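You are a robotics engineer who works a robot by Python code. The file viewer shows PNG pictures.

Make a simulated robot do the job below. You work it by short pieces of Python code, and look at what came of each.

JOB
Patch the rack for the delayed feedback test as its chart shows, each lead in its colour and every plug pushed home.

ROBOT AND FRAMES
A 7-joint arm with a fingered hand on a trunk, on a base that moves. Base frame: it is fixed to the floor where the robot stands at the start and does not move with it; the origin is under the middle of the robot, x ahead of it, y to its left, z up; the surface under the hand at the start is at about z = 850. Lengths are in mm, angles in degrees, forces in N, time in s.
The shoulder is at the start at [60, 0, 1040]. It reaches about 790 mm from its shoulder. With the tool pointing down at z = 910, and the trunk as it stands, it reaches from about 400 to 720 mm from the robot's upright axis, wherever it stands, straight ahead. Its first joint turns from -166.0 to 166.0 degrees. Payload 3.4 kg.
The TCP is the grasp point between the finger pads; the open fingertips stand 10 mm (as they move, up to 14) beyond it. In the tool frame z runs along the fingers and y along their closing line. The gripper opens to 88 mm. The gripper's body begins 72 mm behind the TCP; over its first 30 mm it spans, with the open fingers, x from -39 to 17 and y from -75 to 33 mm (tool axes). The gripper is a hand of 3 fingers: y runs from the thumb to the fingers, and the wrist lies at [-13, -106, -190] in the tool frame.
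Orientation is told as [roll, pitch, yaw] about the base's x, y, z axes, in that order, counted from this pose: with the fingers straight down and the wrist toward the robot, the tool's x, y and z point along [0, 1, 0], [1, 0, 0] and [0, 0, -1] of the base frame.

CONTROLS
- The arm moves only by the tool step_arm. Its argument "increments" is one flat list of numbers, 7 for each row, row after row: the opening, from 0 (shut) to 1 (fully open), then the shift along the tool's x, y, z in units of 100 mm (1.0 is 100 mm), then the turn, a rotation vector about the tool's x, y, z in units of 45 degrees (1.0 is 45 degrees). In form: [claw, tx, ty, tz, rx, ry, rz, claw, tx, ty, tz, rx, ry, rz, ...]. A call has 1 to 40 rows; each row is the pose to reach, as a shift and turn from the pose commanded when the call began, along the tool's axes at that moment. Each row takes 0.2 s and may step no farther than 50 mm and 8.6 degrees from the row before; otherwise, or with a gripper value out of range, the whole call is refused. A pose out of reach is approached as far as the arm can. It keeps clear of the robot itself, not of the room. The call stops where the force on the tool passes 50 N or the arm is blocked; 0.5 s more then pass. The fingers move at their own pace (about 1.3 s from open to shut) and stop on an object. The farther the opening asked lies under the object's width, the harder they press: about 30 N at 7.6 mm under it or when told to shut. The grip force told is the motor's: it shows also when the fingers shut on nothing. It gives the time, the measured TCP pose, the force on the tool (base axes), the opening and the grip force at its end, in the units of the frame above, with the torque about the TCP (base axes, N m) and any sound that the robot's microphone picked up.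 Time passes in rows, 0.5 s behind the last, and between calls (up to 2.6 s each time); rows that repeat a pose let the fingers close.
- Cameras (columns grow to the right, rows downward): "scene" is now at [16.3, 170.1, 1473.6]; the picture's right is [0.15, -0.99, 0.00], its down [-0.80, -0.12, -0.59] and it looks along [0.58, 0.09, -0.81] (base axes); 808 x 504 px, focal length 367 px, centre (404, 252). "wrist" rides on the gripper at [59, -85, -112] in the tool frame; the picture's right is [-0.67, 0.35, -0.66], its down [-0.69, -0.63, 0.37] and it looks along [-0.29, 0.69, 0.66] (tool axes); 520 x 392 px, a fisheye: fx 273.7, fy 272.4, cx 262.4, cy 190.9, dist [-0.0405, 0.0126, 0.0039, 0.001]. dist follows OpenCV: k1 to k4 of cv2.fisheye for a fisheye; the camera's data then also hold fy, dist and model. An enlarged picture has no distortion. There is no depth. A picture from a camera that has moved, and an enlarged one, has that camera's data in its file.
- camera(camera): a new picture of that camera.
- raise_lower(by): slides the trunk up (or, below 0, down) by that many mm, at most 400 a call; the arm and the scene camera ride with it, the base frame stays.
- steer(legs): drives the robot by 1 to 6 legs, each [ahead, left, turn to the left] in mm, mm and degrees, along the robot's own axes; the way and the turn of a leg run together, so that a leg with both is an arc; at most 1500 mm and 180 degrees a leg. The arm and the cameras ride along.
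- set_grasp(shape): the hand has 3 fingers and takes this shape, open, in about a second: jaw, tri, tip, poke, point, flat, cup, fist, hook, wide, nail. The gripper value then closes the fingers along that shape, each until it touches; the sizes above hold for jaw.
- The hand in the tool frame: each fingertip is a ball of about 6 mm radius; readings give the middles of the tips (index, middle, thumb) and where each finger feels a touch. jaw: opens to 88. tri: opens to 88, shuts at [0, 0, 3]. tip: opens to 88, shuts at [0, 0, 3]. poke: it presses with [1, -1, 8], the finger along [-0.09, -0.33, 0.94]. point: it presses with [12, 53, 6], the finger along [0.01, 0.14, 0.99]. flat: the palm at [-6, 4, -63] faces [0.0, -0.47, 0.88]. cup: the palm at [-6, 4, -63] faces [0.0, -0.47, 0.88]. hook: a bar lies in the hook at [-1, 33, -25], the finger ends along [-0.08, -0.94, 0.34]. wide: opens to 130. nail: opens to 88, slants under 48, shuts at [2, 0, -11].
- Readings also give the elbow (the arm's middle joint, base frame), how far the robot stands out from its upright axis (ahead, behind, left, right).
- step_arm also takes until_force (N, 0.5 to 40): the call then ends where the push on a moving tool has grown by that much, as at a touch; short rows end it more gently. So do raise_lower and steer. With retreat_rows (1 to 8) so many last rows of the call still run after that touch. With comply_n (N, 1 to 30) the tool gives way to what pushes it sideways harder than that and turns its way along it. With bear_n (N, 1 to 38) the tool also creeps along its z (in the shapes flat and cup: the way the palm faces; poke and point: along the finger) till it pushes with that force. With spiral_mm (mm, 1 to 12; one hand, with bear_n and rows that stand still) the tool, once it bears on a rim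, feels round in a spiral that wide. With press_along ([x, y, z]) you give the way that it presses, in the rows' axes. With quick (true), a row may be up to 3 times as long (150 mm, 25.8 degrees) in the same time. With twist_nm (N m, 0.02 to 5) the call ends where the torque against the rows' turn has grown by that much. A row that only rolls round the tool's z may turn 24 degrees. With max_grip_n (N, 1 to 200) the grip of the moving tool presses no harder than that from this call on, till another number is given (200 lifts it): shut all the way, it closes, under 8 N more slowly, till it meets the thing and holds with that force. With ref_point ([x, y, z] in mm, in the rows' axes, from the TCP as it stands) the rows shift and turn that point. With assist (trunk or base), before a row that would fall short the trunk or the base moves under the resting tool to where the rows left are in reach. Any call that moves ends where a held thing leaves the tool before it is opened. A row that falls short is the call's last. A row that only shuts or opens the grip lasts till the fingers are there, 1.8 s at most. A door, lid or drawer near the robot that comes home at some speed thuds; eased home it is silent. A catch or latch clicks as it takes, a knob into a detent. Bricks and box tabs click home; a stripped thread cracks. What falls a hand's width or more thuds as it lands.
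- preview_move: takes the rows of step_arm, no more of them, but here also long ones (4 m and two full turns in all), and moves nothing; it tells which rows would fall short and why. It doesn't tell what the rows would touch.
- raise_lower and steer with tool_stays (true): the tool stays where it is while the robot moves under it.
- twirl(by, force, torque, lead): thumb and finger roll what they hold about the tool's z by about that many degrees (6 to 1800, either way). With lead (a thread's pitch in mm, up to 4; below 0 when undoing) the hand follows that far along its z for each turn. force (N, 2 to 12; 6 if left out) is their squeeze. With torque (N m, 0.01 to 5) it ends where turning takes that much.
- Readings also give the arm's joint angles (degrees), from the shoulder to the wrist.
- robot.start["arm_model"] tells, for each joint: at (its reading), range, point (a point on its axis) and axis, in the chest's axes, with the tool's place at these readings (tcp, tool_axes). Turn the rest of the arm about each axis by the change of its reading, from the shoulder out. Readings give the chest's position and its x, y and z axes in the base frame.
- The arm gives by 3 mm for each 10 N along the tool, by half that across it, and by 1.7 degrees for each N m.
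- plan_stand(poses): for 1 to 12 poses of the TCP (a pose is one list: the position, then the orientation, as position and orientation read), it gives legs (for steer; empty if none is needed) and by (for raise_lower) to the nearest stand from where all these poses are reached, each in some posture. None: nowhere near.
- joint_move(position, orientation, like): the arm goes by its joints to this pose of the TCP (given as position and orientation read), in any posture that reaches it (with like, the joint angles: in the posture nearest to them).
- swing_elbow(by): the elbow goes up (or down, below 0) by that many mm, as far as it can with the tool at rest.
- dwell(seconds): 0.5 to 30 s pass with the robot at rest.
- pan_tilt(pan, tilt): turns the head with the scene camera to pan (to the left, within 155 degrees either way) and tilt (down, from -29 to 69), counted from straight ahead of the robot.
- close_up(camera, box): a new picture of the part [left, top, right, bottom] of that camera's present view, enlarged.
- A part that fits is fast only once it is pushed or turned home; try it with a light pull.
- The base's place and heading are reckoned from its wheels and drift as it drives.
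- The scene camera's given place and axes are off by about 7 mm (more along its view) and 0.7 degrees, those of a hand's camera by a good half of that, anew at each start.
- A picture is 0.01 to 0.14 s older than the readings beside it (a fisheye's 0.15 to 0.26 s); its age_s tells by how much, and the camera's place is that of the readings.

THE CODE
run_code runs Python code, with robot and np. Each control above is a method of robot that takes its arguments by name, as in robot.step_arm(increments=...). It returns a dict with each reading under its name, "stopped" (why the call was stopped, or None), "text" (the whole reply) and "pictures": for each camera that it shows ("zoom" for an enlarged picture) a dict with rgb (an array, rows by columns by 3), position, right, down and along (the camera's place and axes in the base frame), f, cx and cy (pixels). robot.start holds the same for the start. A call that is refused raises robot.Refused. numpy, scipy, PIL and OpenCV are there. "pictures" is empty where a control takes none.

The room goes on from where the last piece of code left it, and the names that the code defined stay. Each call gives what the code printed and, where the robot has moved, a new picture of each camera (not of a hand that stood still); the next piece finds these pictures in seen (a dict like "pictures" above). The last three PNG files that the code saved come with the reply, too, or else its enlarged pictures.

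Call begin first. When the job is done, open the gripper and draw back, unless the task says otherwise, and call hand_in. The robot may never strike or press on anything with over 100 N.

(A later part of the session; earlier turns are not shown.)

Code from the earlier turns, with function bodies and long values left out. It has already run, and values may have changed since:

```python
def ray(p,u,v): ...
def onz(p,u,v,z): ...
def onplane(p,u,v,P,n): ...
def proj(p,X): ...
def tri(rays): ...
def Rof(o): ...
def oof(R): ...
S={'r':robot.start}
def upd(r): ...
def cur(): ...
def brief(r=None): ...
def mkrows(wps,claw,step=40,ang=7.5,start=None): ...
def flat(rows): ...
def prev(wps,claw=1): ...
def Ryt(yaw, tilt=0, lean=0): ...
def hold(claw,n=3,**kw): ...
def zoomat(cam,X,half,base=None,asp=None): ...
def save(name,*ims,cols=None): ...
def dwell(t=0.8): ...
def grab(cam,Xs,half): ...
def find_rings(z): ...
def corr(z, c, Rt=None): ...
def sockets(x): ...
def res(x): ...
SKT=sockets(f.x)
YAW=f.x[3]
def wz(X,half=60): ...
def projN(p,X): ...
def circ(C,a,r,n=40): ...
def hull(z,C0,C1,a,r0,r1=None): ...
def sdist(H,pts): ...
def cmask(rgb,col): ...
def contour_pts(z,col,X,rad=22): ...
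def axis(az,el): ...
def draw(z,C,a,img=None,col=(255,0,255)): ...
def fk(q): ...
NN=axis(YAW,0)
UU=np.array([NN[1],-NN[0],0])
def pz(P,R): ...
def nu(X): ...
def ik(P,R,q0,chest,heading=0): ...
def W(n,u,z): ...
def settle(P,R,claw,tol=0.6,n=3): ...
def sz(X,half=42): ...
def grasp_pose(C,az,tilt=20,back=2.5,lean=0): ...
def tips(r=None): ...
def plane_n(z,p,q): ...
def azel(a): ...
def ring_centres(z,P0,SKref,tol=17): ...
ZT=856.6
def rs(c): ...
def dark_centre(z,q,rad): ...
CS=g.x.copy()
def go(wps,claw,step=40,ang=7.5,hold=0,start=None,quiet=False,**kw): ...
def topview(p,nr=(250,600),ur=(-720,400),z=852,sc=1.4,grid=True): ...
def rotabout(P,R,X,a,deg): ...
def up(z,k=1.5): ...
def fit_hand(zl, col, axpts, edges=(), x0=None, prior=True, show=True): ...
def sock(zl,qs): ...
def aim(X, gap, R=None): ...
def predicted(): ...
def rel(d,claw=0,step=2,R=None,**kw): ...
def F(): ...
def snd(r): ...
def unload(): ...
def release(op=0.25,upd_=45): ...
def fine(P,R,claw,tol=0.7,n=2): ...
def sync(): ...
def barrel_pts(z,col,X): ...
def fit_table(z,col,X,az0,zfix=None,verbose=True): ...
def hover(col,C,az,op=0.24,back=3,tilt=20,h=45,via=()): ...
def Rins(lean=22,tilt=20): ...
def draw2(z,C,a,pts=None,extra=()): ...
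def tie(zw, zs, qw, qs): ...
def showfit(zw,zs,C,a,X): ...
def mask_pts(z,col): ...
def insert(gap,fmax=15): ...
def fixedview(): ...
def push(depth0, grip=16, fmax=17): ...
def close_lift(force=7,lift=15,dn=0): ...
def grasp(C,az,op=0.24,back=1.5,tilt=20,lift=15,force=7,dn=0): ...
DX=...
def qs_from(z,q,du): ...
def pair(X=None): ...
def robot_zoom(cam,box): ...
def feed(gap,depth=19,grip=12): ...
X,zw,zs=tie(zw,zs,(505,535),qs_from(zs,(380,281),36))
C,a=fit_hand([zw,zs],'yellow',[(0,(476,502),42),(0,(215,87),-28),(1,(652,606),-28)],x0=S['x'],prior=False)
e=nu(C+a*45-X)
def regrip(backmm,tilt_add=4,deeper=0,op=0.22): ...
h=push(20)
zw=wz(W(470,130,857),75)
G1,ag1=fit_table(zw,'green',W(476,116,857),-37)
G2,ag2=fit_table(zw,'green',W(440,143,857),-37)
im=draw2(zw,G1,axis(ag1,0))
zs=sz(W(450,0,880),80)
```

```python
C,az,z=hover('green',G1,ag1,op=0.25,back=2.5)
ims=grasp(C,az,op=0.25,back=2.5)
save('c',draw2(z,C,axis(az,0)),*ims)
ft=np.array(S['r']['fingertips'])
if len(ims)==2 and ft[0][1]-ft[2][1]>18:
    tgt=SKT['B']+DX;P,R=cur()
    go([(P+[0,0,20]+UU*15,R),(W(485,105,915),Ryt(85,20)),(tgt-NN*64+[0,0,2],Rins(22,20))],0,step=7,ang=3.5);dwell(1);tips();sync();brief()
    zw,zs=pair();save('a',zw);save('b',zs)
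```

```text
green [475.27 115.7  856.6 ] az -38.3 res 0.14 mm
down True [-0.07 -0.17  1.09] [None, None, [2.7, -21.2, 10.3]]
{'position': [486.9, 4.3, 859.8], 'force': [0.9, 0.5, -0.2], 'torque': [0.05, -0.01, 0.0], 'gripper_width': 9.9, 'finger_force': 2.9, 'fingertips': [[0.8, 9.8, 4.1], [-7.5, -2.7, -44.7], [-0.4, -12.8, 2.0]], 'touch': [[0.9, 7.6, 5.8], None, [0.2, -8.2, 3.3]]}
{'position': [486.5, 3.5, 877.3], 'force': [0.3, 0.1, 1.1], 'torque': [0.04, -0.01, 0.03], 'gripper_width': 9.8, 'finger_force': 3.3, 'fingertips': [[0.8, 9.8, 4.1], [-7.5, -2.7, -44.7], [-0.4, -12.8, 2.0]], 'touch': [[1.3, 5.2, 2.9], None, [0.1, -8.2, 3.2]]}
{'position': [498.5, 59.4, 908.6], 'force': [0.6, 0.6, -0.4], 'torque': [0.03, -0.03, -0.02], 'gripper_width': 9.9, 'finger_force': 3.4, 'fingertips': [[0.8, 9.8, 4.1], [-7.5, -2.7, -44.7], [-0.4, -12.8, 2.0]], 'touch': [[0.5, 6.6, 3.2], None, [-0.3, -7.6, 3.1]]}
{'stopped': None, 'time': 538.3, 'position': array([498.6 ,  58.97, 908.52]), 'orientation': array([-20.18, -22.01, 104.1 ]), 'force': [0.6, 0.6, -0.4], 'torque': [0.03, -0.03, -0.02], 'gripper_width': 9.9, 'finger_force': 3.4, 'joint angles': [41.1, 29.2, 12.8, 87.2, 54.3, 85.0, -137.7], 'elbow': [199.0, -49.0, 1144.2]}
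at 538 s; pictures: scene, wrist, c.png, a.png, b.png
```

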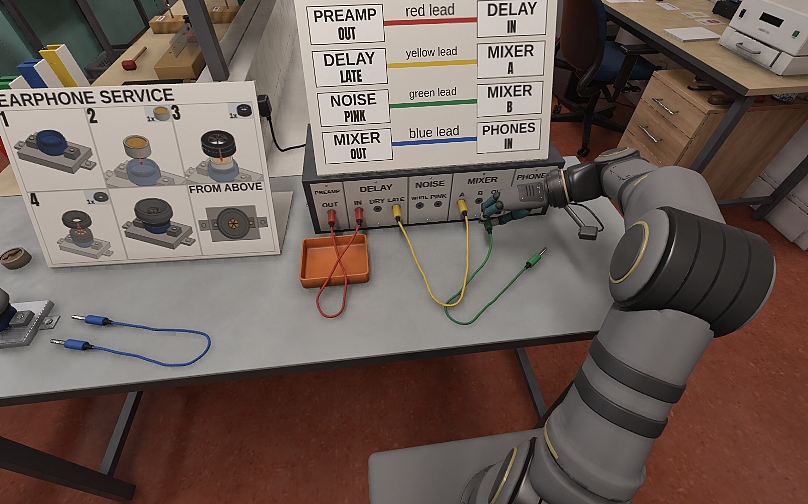

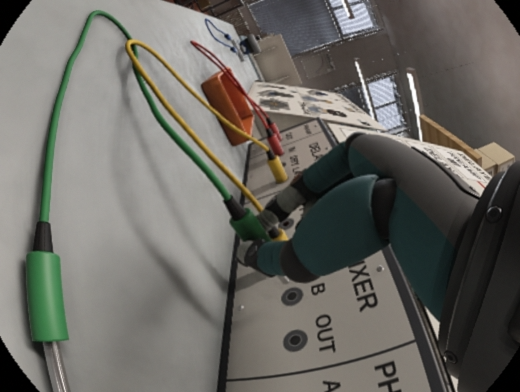

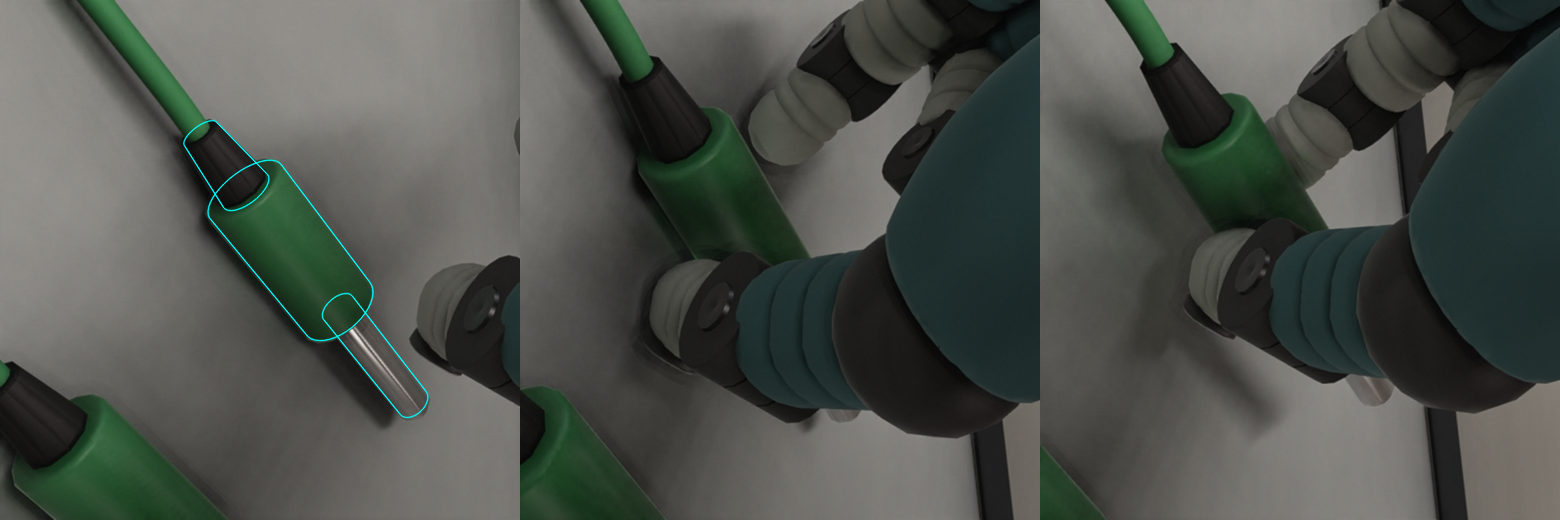

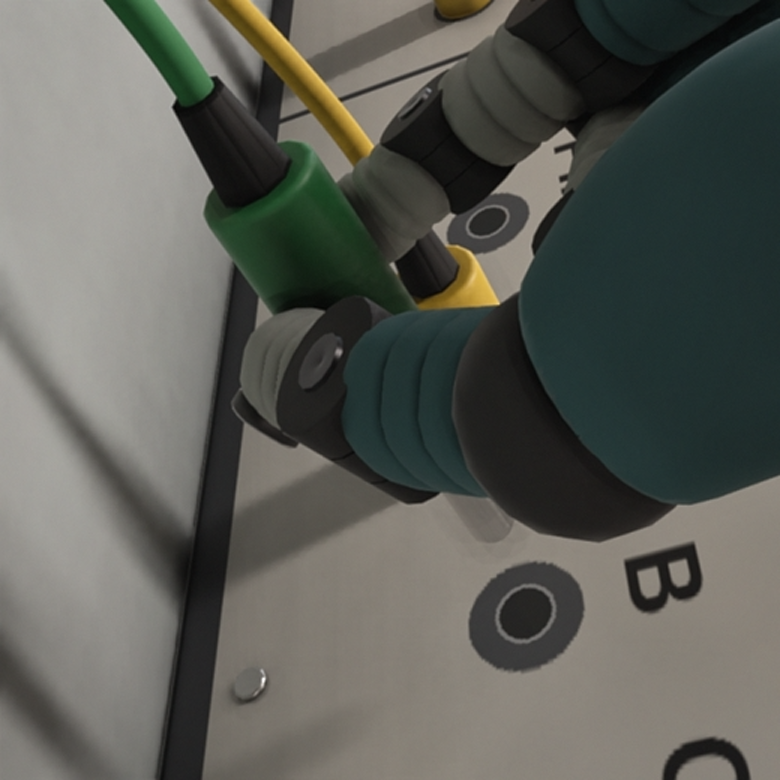

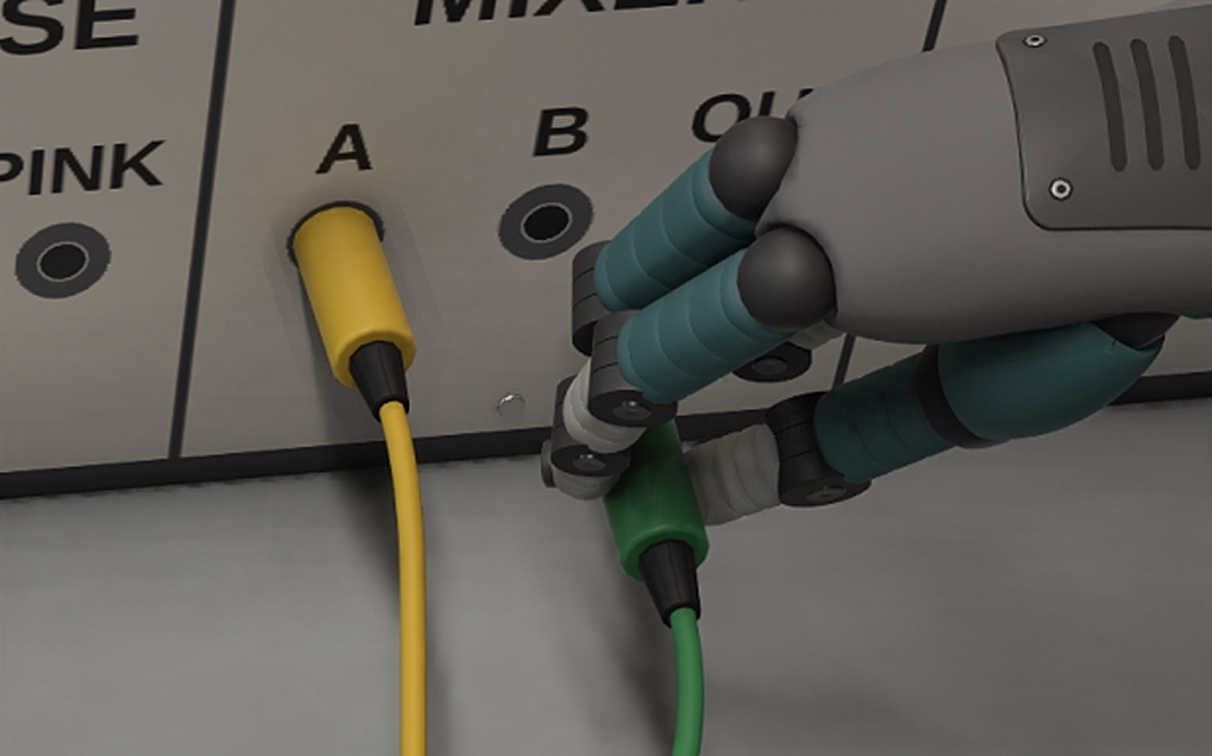

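```python
X,zw,zs=tie(zw,zs,(526,615),(546,221))
C,a=fit_hand([zw,zs],'green',[(0,(490,519),42),(0,(198,97),-28),(1,(682,612),-28)],[(0,(210,228),7),(0,(270,308),7),(0,(318,160),7),(0,(414,305),7),(1,(606,505),7),(1,(621,560),7),(1,(678,428),7),(1,(707,540),7)])
showfit(zw,zs,C,a,X)
if abs(azel(a)[0]-YAW)<4 and abs(azel(a)[1])<5:
    Pa,Ra=aim(X,6);print(oof(Ra));go([(Pa,Ra)],0,step=4,ang=2.5);dwell(1);sync()
    zw,zs=pair();save('a',zw);save('b',zs)
```

```text
socket [562.04  63.72 907.64] [0.29 0.29]
inhand [-0.15 -0.9   0.65 15.52 -0.53] world az/el [11.9  4.1] cost 19.6 tip [543.29  65.62 910.89]
tip-socket [-18.75   1.9    3.25]
[-15.74 -22.04 104.56]
at 540 s; pictures: scene, wrist, f.png, a.png, b.png
```

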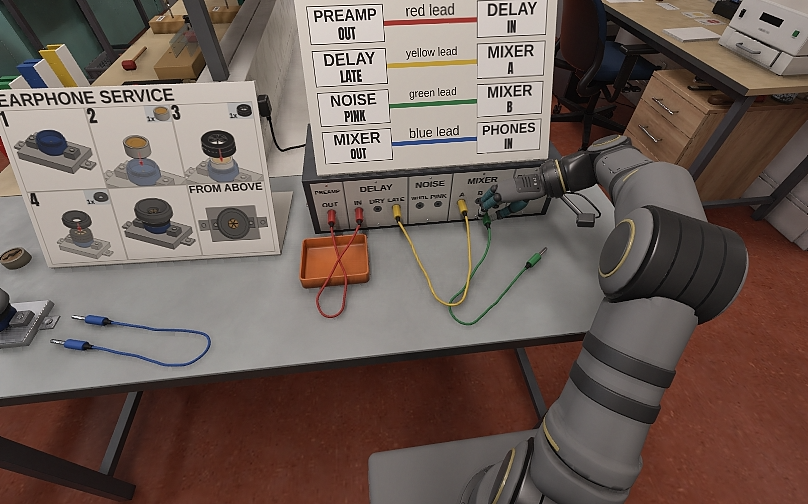

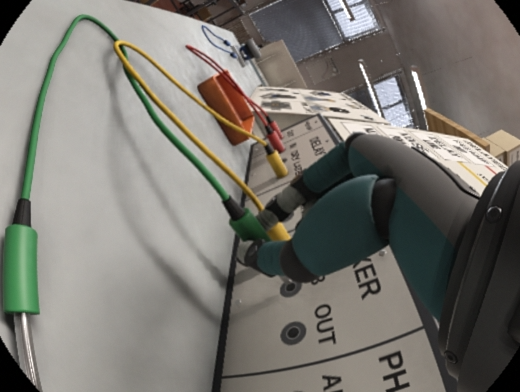

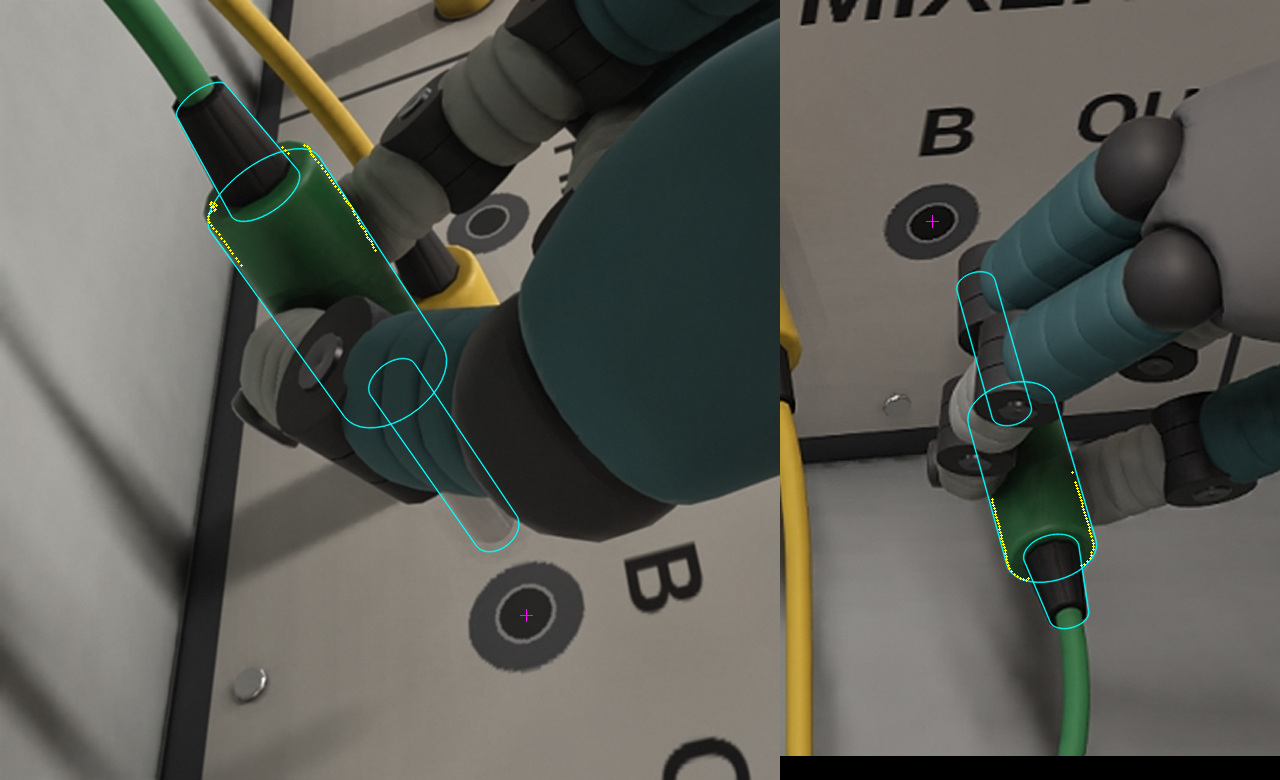

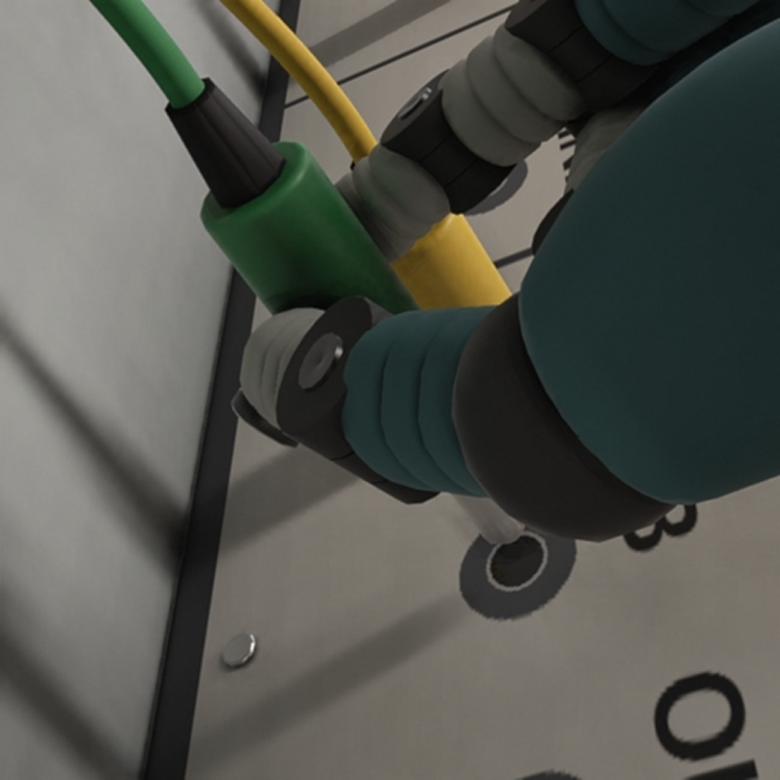

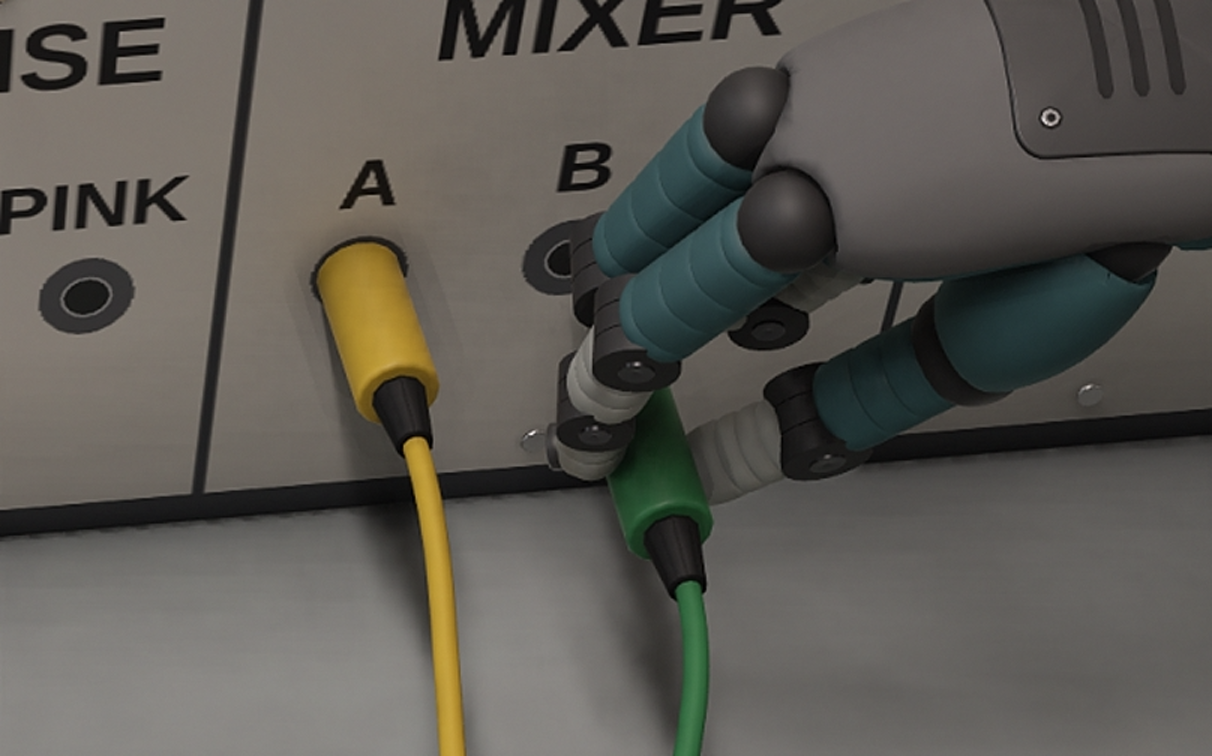

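```python
X,zw,zs=tie(zw,zs,(518,560),(570,256))
C,a=fit_hand([zw,zs],'green',[(0,(500,521),42),(0,(190,99),-28),(1,(687,587),-28)],[(0,(208,232),7),(0,(268,307),7),(0,(315,160),7),(0,(414,303),7),(1,(610,485),7),(1,(626,538),7),(1,(671,397),7),(1,(710,512),7)],x0=S['x'])
showfit(zw,zs,C,a,X)
e=nu(C+a*45-X)
if np.abs(e[1:]).max()<3 and abs(azel(a)[0]-YAW)<3:
    rel(-UU*e[1]-np.array([0,0,e[2]+0.4]),hold=1,max_grip_n=9)
    t=feed(-e[0],depth=17);sync()
    zw,zs=pair();save('a',zw,zs['rgb'][:,250:900])
```

```text
socket [560.01  62.92 908.51] [0.45 0.45]
inhand [-0.7  -0.66  0.6  13.56 -0.52] world az/el [13.3  1.8] cost 17.4 tip [554.69  63.42 909.69]
tip-socket [-5.33  0.5   1.19]
first False 8.6 [-0.22  0.31 -0.46]
11.4 [-2.52  0.8  -0.06] 11.9 gap 21.8 x 0.1 -0.1
14.7 [-5.86  0.89 -0.15] 11.7 gap 20.1 x 0.1 0.5
17.4 [-5.17  0.94  0.39] 12.0 gap 20.1 x 0.1 0.5
at 550 s; pictures: scene, wrist, f.png, a.png
```

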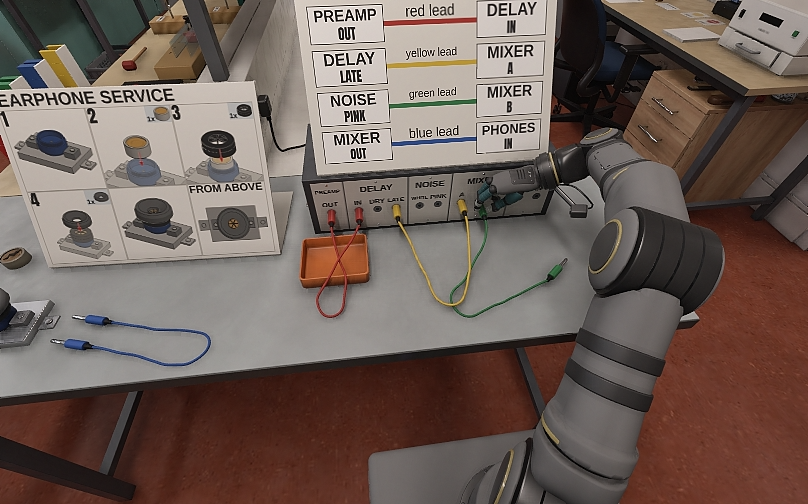

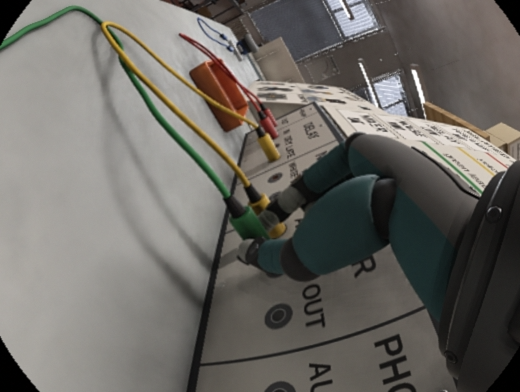

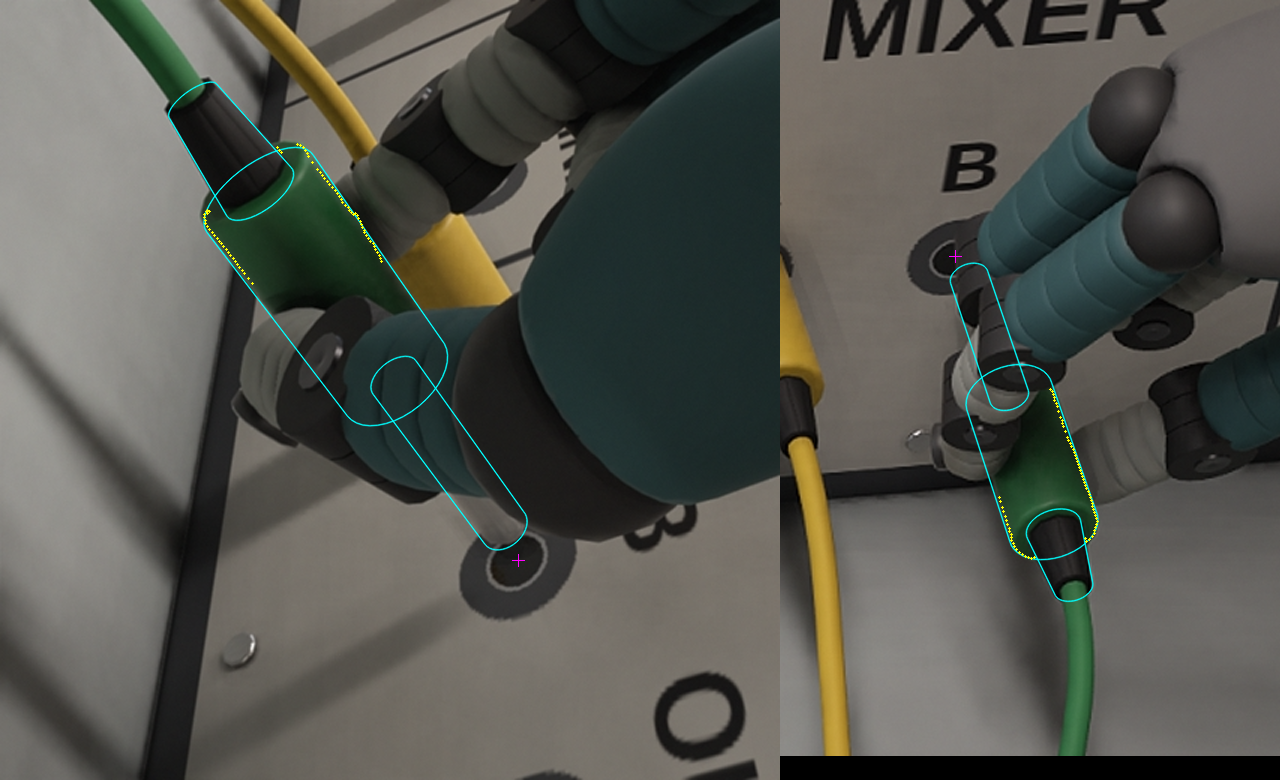

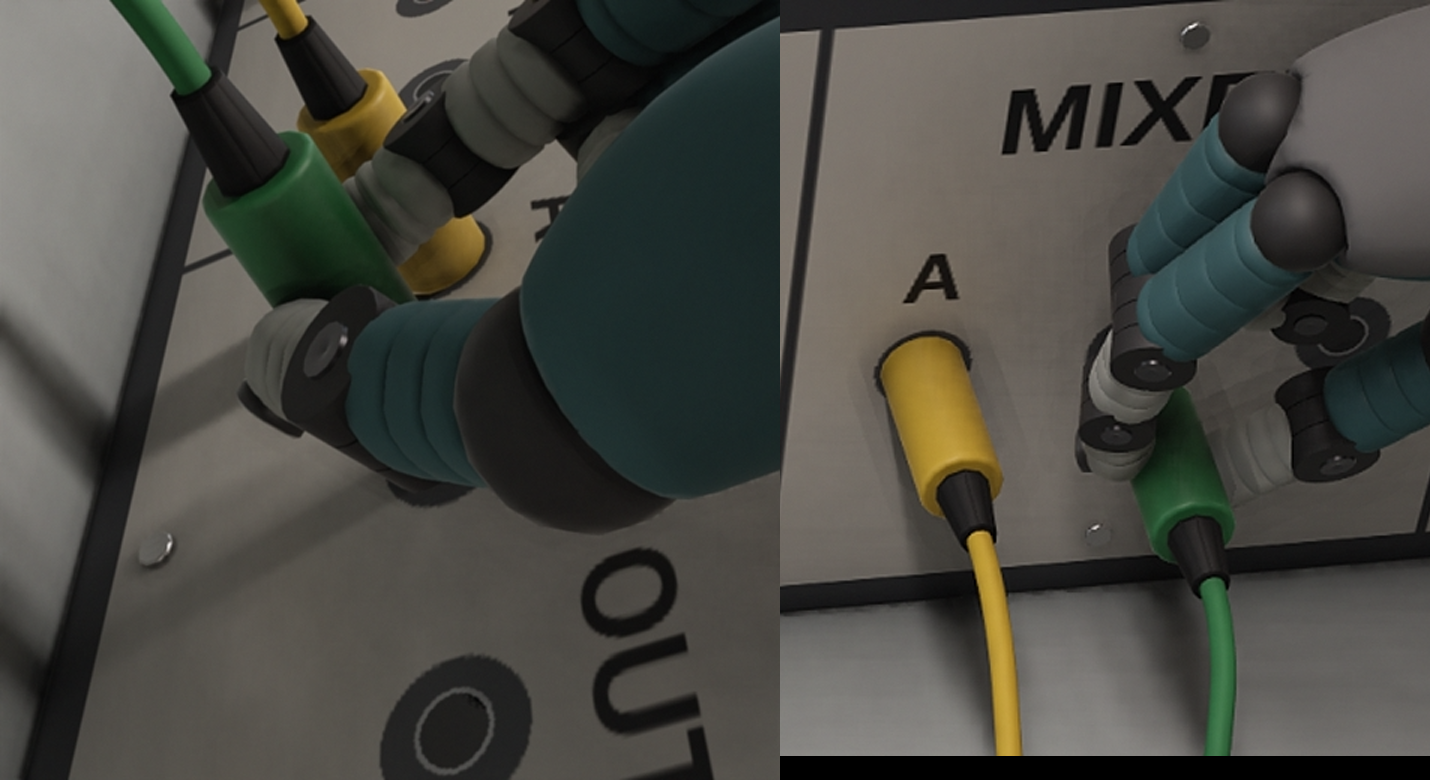

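```python
regrip(3,tilt_add=8,deeper=0.5,op=0.21)
h=push(17);print(h)
zw,zs=pair();save('a',zw,zs['rgb'][:,250:900])
```

```text
unloaded [-2.76  1.6   0.61]
{'position': [527.8, 68.4, 906.3], 'force': [1.3, -0.3, 0.0], 'torque': [0.02, 0.0, 0.0], 'gripper_width': 9.1, 'finger_force': 7.1, 'fingertips': [[1.6, 9.3, 3.0], [-7.3, -2.1, -48.4], [-0.2, -12.4, 1.8]], 'touch': [[0.7, 5.4, 3.5], None, [-0.3, -7.2, 1.3]]}
[0.52 0.4  0.13] [-23.4, -21.7, 104.7]
17.8 [-3.38  1.7   0.44] 16.2 gap 20.2 x 2.1 2.6 [np.float64(-0.2), np.float64(0.2)] [] 
22.8 [-6.23  1.56 -0.14] 16.1 gap 20.0 x 2.8 2.6 [np.float64(-0.3), np.float64(-0.1)] [] 
23.0 [-8.98  1.83 -0.32] 16.1 gap 19.8 x 2.8 2.5 [np.float64(-0.1), np.float64(0.0)] [] 
23.9 [-10.5    2.58  -0.06] 16.0 gap 20.2 x 2.8 2.8 [np.float64(0.7), np.float64(-1.6)] [] 
26.0 [-12.94   1.23  -0.08] 16.0 gap 19.6 x 2.8 2.6 [np.float64(-0.4), np.float64(0.0)] [] 
28.4 [-10.7    1.48   0.11] 16.1 gap 19.6 x 2.8 2.6 [np.float64(-0.1), np.float64(0.1)] [] 
31.7 [-10.28   1.2    0.14] 16.1 gap 20.1 x 2.8 2.8 [np.float64(-0.4), np.float64(-1.4)] [] 
31.7 [-9.23  0.23  0.15] 16.0 gap 20.1 x 2.8 2.8 [np.float64(-0.1), np.float64(-0.7)] [] 
34.9 [-11.36   0.94  -0.01] 16.7 gap 19.7 x 1.5 1.8 [np.float64(-0.8), np.float64(-0.8)] [('heard', 'snap')] 
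35.3 [-13.93   2.07   0.  ] 15.9 gap 19.4 x 0.9 2.7 [np.float64(-0.4), np.float64(-0.7)] [] 
36.3 [-16.59   1.02   0.14] 15.9 gap 19.2 x 0.9 4.1 [np.float64(-0.5), np.float64(-1.7)] [] 
37.8 [-17.5    0.75   0.15] 16.4 gap 19.7 x 0.9 4.7 [np.float64(-0.5), np.float64(-1.2)] [] 
[('heard', 'snap')]
at 571 s; pictures: scene, wrist, a.png
```

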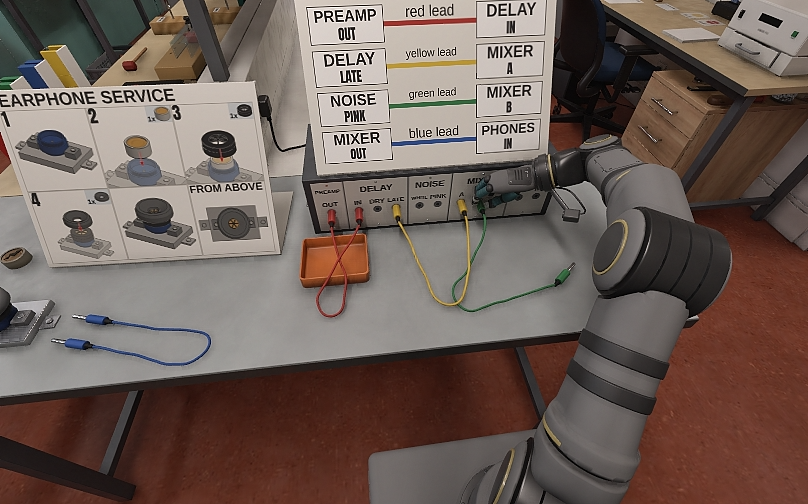

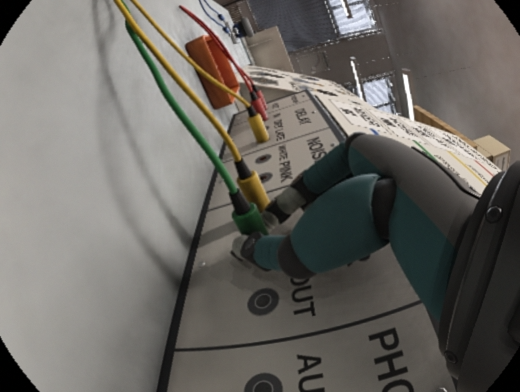

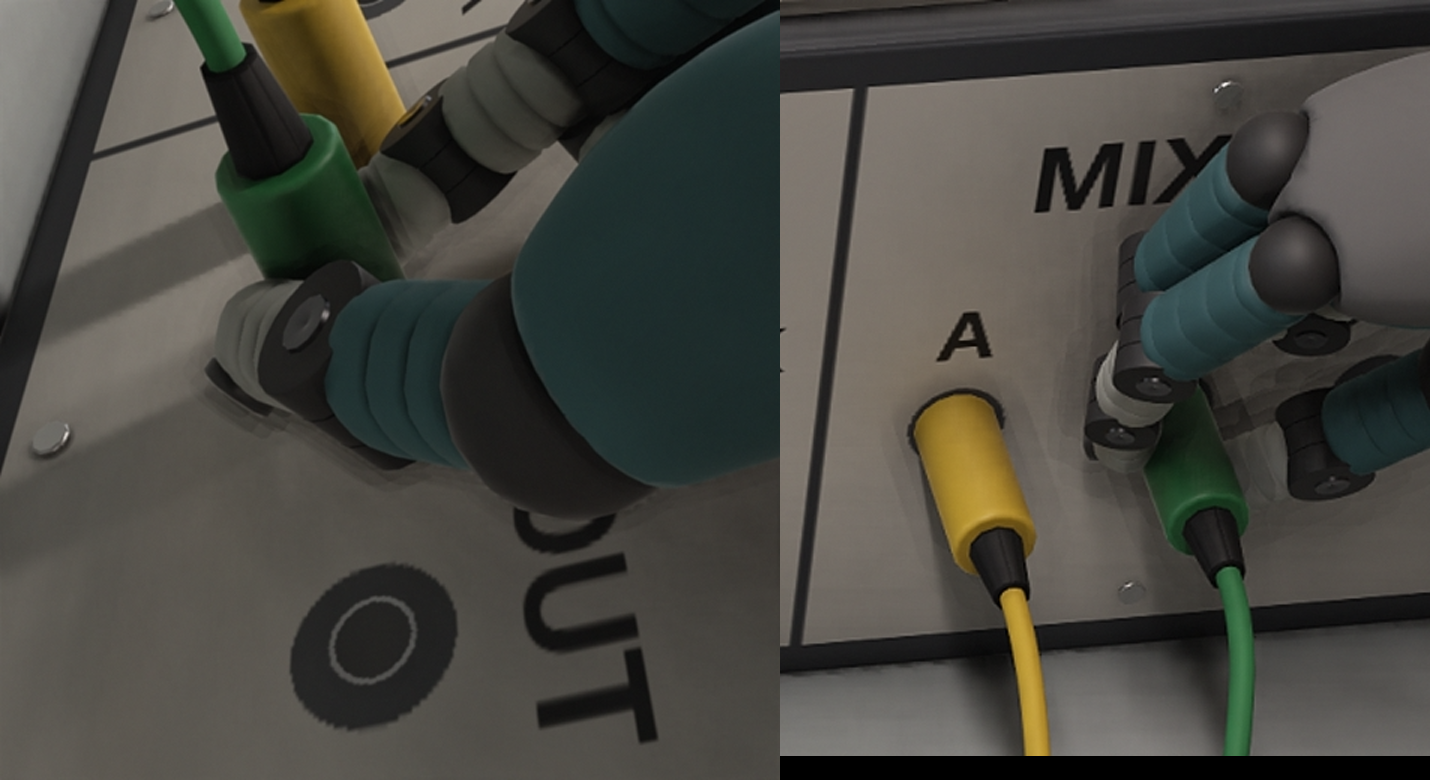

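```python
unload();release(0.22)
sc=corr(robot.camera(camera='scene')['pictures']['scene'],CS);Xg=onz(sc,564,275,ZT);print(nu(Xg))
go([(W(490,110,975),Rins(10,20)),(Xg+[0,0,75]-NN*15,Ryt(65,20))],0.25,step=15);dwell(1.2);sync();brief()
zw=wz(Xg,65)
C,az=fit_table(zw,'green',Xg,-25)
save('a',draw2(zw,C,axis(az,0)),sz(W(450,40,880),70))
```

```text
unloaded [-2.4   1.38  0.32]
[]
[399.31 187.43 856.6 ]
{'stopped': None, 'time': 582.0, 'position': array([416.58, -90.68, 929.34]), 'orientation': array([-20.01,   0.01,  65.24]), 'force': [0.2, 0.1, -1.1], 'torque': [-0.01, 0.01, -0.02], 'gripper_width': 22.4, 'finger_force': 0.1, 'joint angles': [49.5, -2.7, 1.2, 113.8, 45.0, 64.4, -124.5], 'elbow': [73.2, 2.4, 1190.5]}
green [393.01 177.5  856.6 ] az -36.9 res 0.24 mm
at 582 s; pictures: scene, wrist, a.png
```

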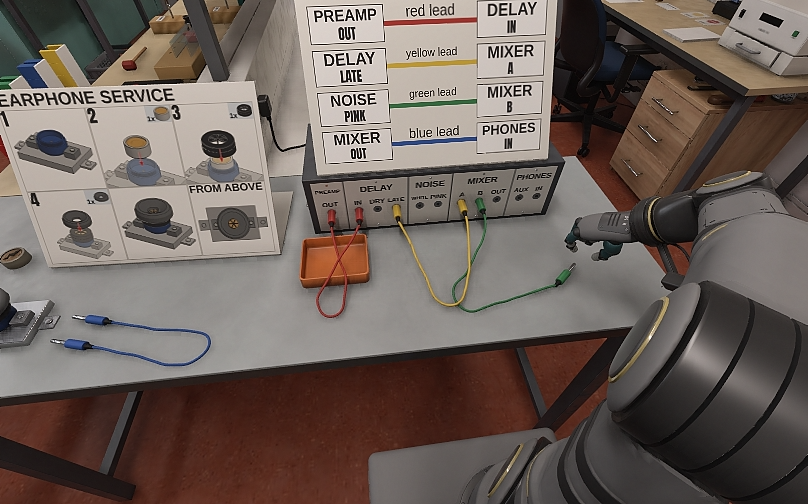

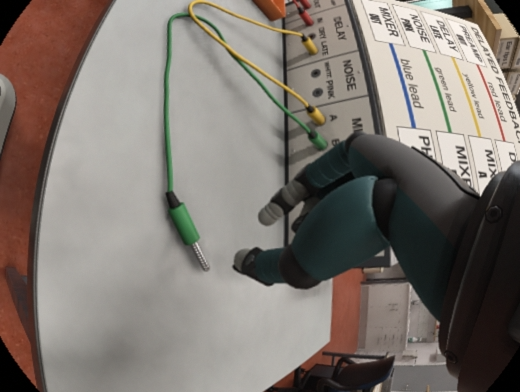

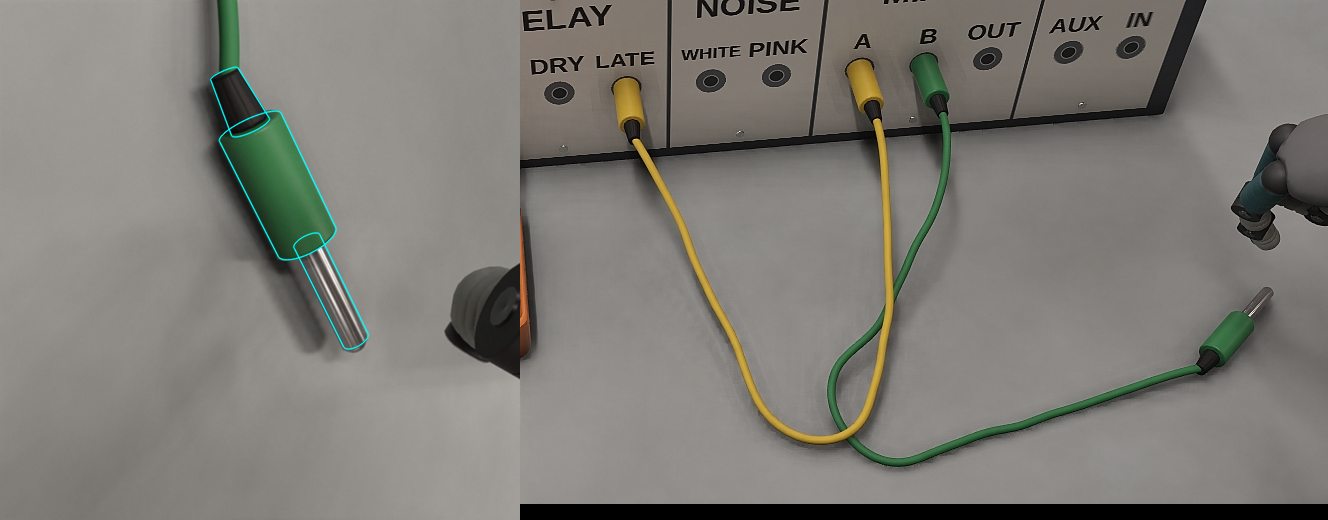

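```python
C,az,z=hover('green',C,az,op=0.25,back=2.5)
ims=grasp(C,az,op=0.25,back=2.5,force=8)
save('c',draw2(z,C,axis(az,0)),*ims)
ft=np.array(S['r']['fingertips'])
if len(ims)==2 and ft[0][1]-ft[2][1]>18:
    P,R=cur();hold(0,2,max_grip_n=10)
    go([(W(440,235,890),Ryt(58,20)),(W(480,235,910),Ryt(70,20))],0,step=6,ang=3.5);dwell(0.5);tips()
    save('a',sz(W(450,60,880),70),fixedview())
```

```text
green [395.33 179.98 856.6 ] az -37.2 res 0.09 mm
down True [0.47 0.78 1.17] [[1.6, 19.3, 9.6], None, [2.8, -19.6, 10.7]]
{'position': [424.7, -76.5, 861.7], 'force': [-0.7, 0.0, 0.7], 'torque': [0.02, 0.02, -0.03], 'gripper_width': 9.4, 'finger_force': 4.2, 'fingertips': [[-0.2, 9.7, 3.1], [-6.8, -2.8, -44.0], [-0.3, -11.3, 3.3]], 'touch': [[1.0, 7.8, 4.5], None, [-0.3, -7.0, 2.7]]}
{'position': [426.3, -76.8, 875.6], 'force': [0.2, -0.1, 0.7], 'torque': [-0.03, -0.01, -0.01], 'gripper_width': 9.4, 'finger_force': 4.0, 'fingertips': [[-0.2, 9.7, 3.1], [-6.9, -3.6, -45.9], [-0.3, -11.3, 3.3]], 'touch': [[-0.1, 5.9, 3.0], None, [0.2, -7.3, 3.4]]}
{'position': [521.4, -113.7, 908.8], 'force': [-0.5, -0.3, -1.3], 'torque': [0.02, -0.03, 0.0], 'gripper_width': 9.2, 'finger_force': 4.8, 'fingertips': [[1.3, 10.2, 3.5], [-6.9, -1.5, -46.3], [1.0, -12.1, 1.3]], 'touch': [[0.7, 6.1, 4.4], None, [-0.3, -6.8, 3.4]]}
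at 598 s; pictures: scene, wrist, c.png, a.png
```

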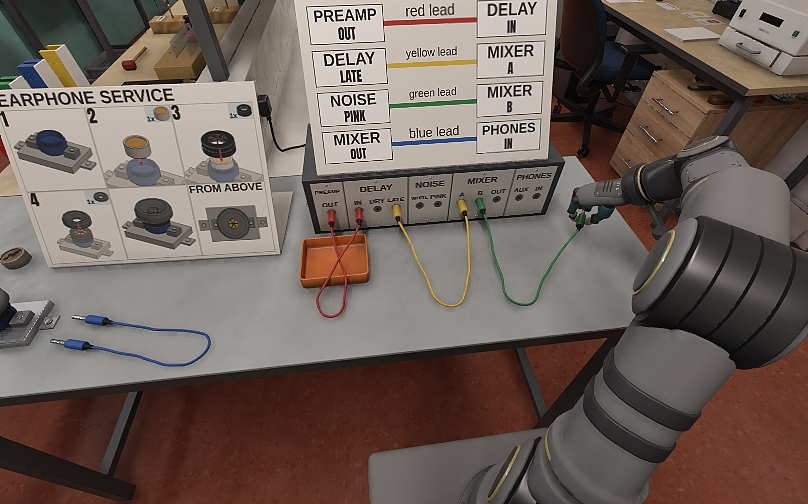

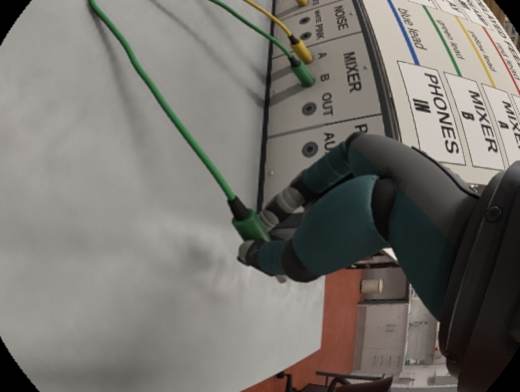

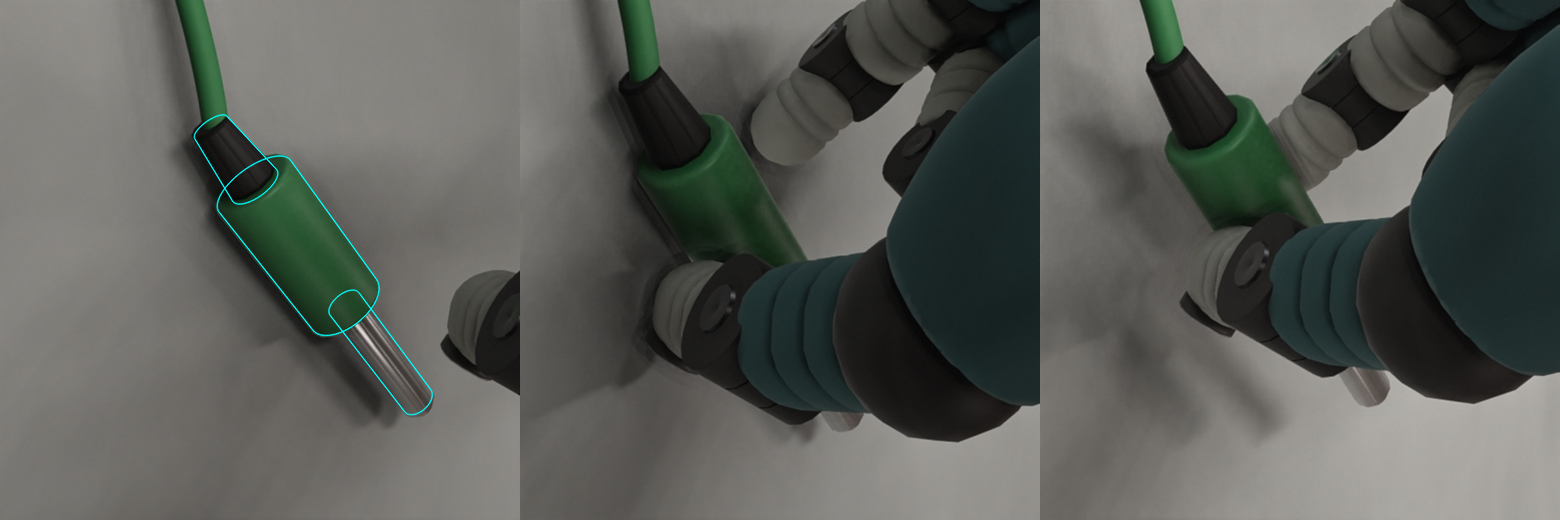

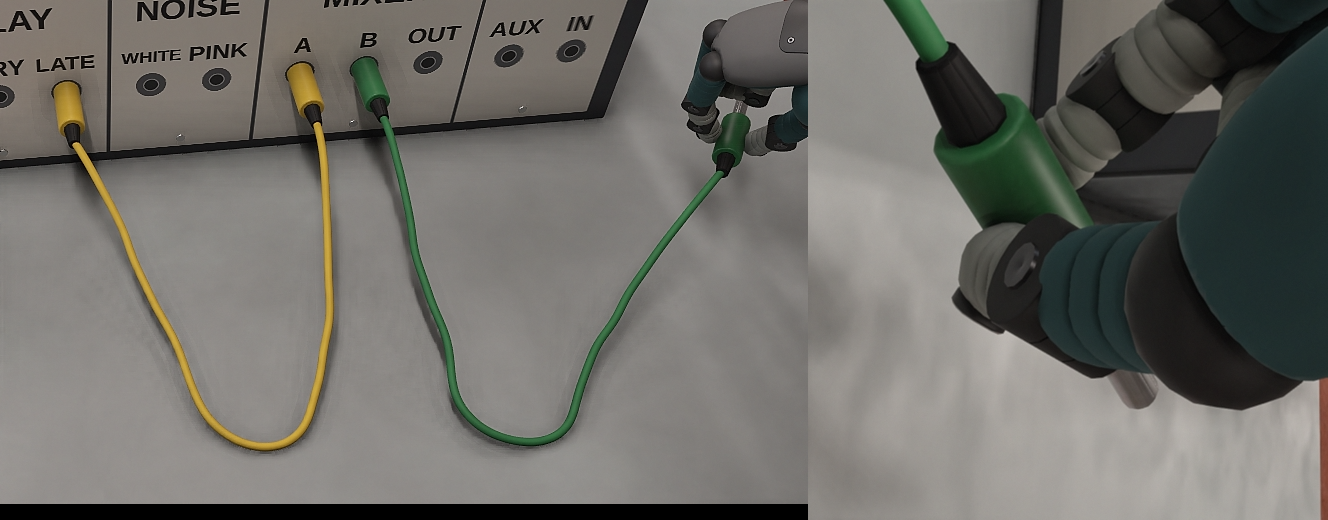

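```python
tgt=SKT['PINK']+DX
go([(W(485,150,965),Ryt(88,20)),(W(485,60,975),Rins(0,20)),(W(485,-22,960),Rins(0,20))],0,step=9,ang=3.5)
r=go([(tgt-NN*66+[0,0,3],Rins(3,20))],0,step=4,until_force=2.5);dwell(1);tips();sync();brief()
zw,zs=pair();save('a',zw);save('b',zs)
```

```text
{'position': [476.5, 138.7, 913.1], 'force': [0.2, 0.3, 0.3], 'torque': [0.02, 0.05, -0.02], 'gripper_width': 9.4, 'finger_force': 4.2, 'fingertips': [[1.3, 10.2, 3.5], [-6.9, -1.5, -46.3], [0.6, -12.1, 2.2]], 'touch': [[0.5, 6.2, 4.3], None, [1.4, -6.8, 3.4]]}
{'stopped': None, 'time': 609.6, 'position': array([476.09, 138.33, 913.34]), 'orientation': array([-20.16,  -2.94, 104.24]), 'force': [0.2, 0.3, 0.3], 'torque': [0.02, 0.05, -0.02], 'gripper_width': 9.4, 'finger_force': 4.2, 'joint angles': [29.5, 14.6, 17.0, 98.2, 43.5, 66.1, -127.2], 'elbow': [151.2, 1.9, 1175.7]}
at 610 s; pictures: scene, wrist, a.png, b.png
```

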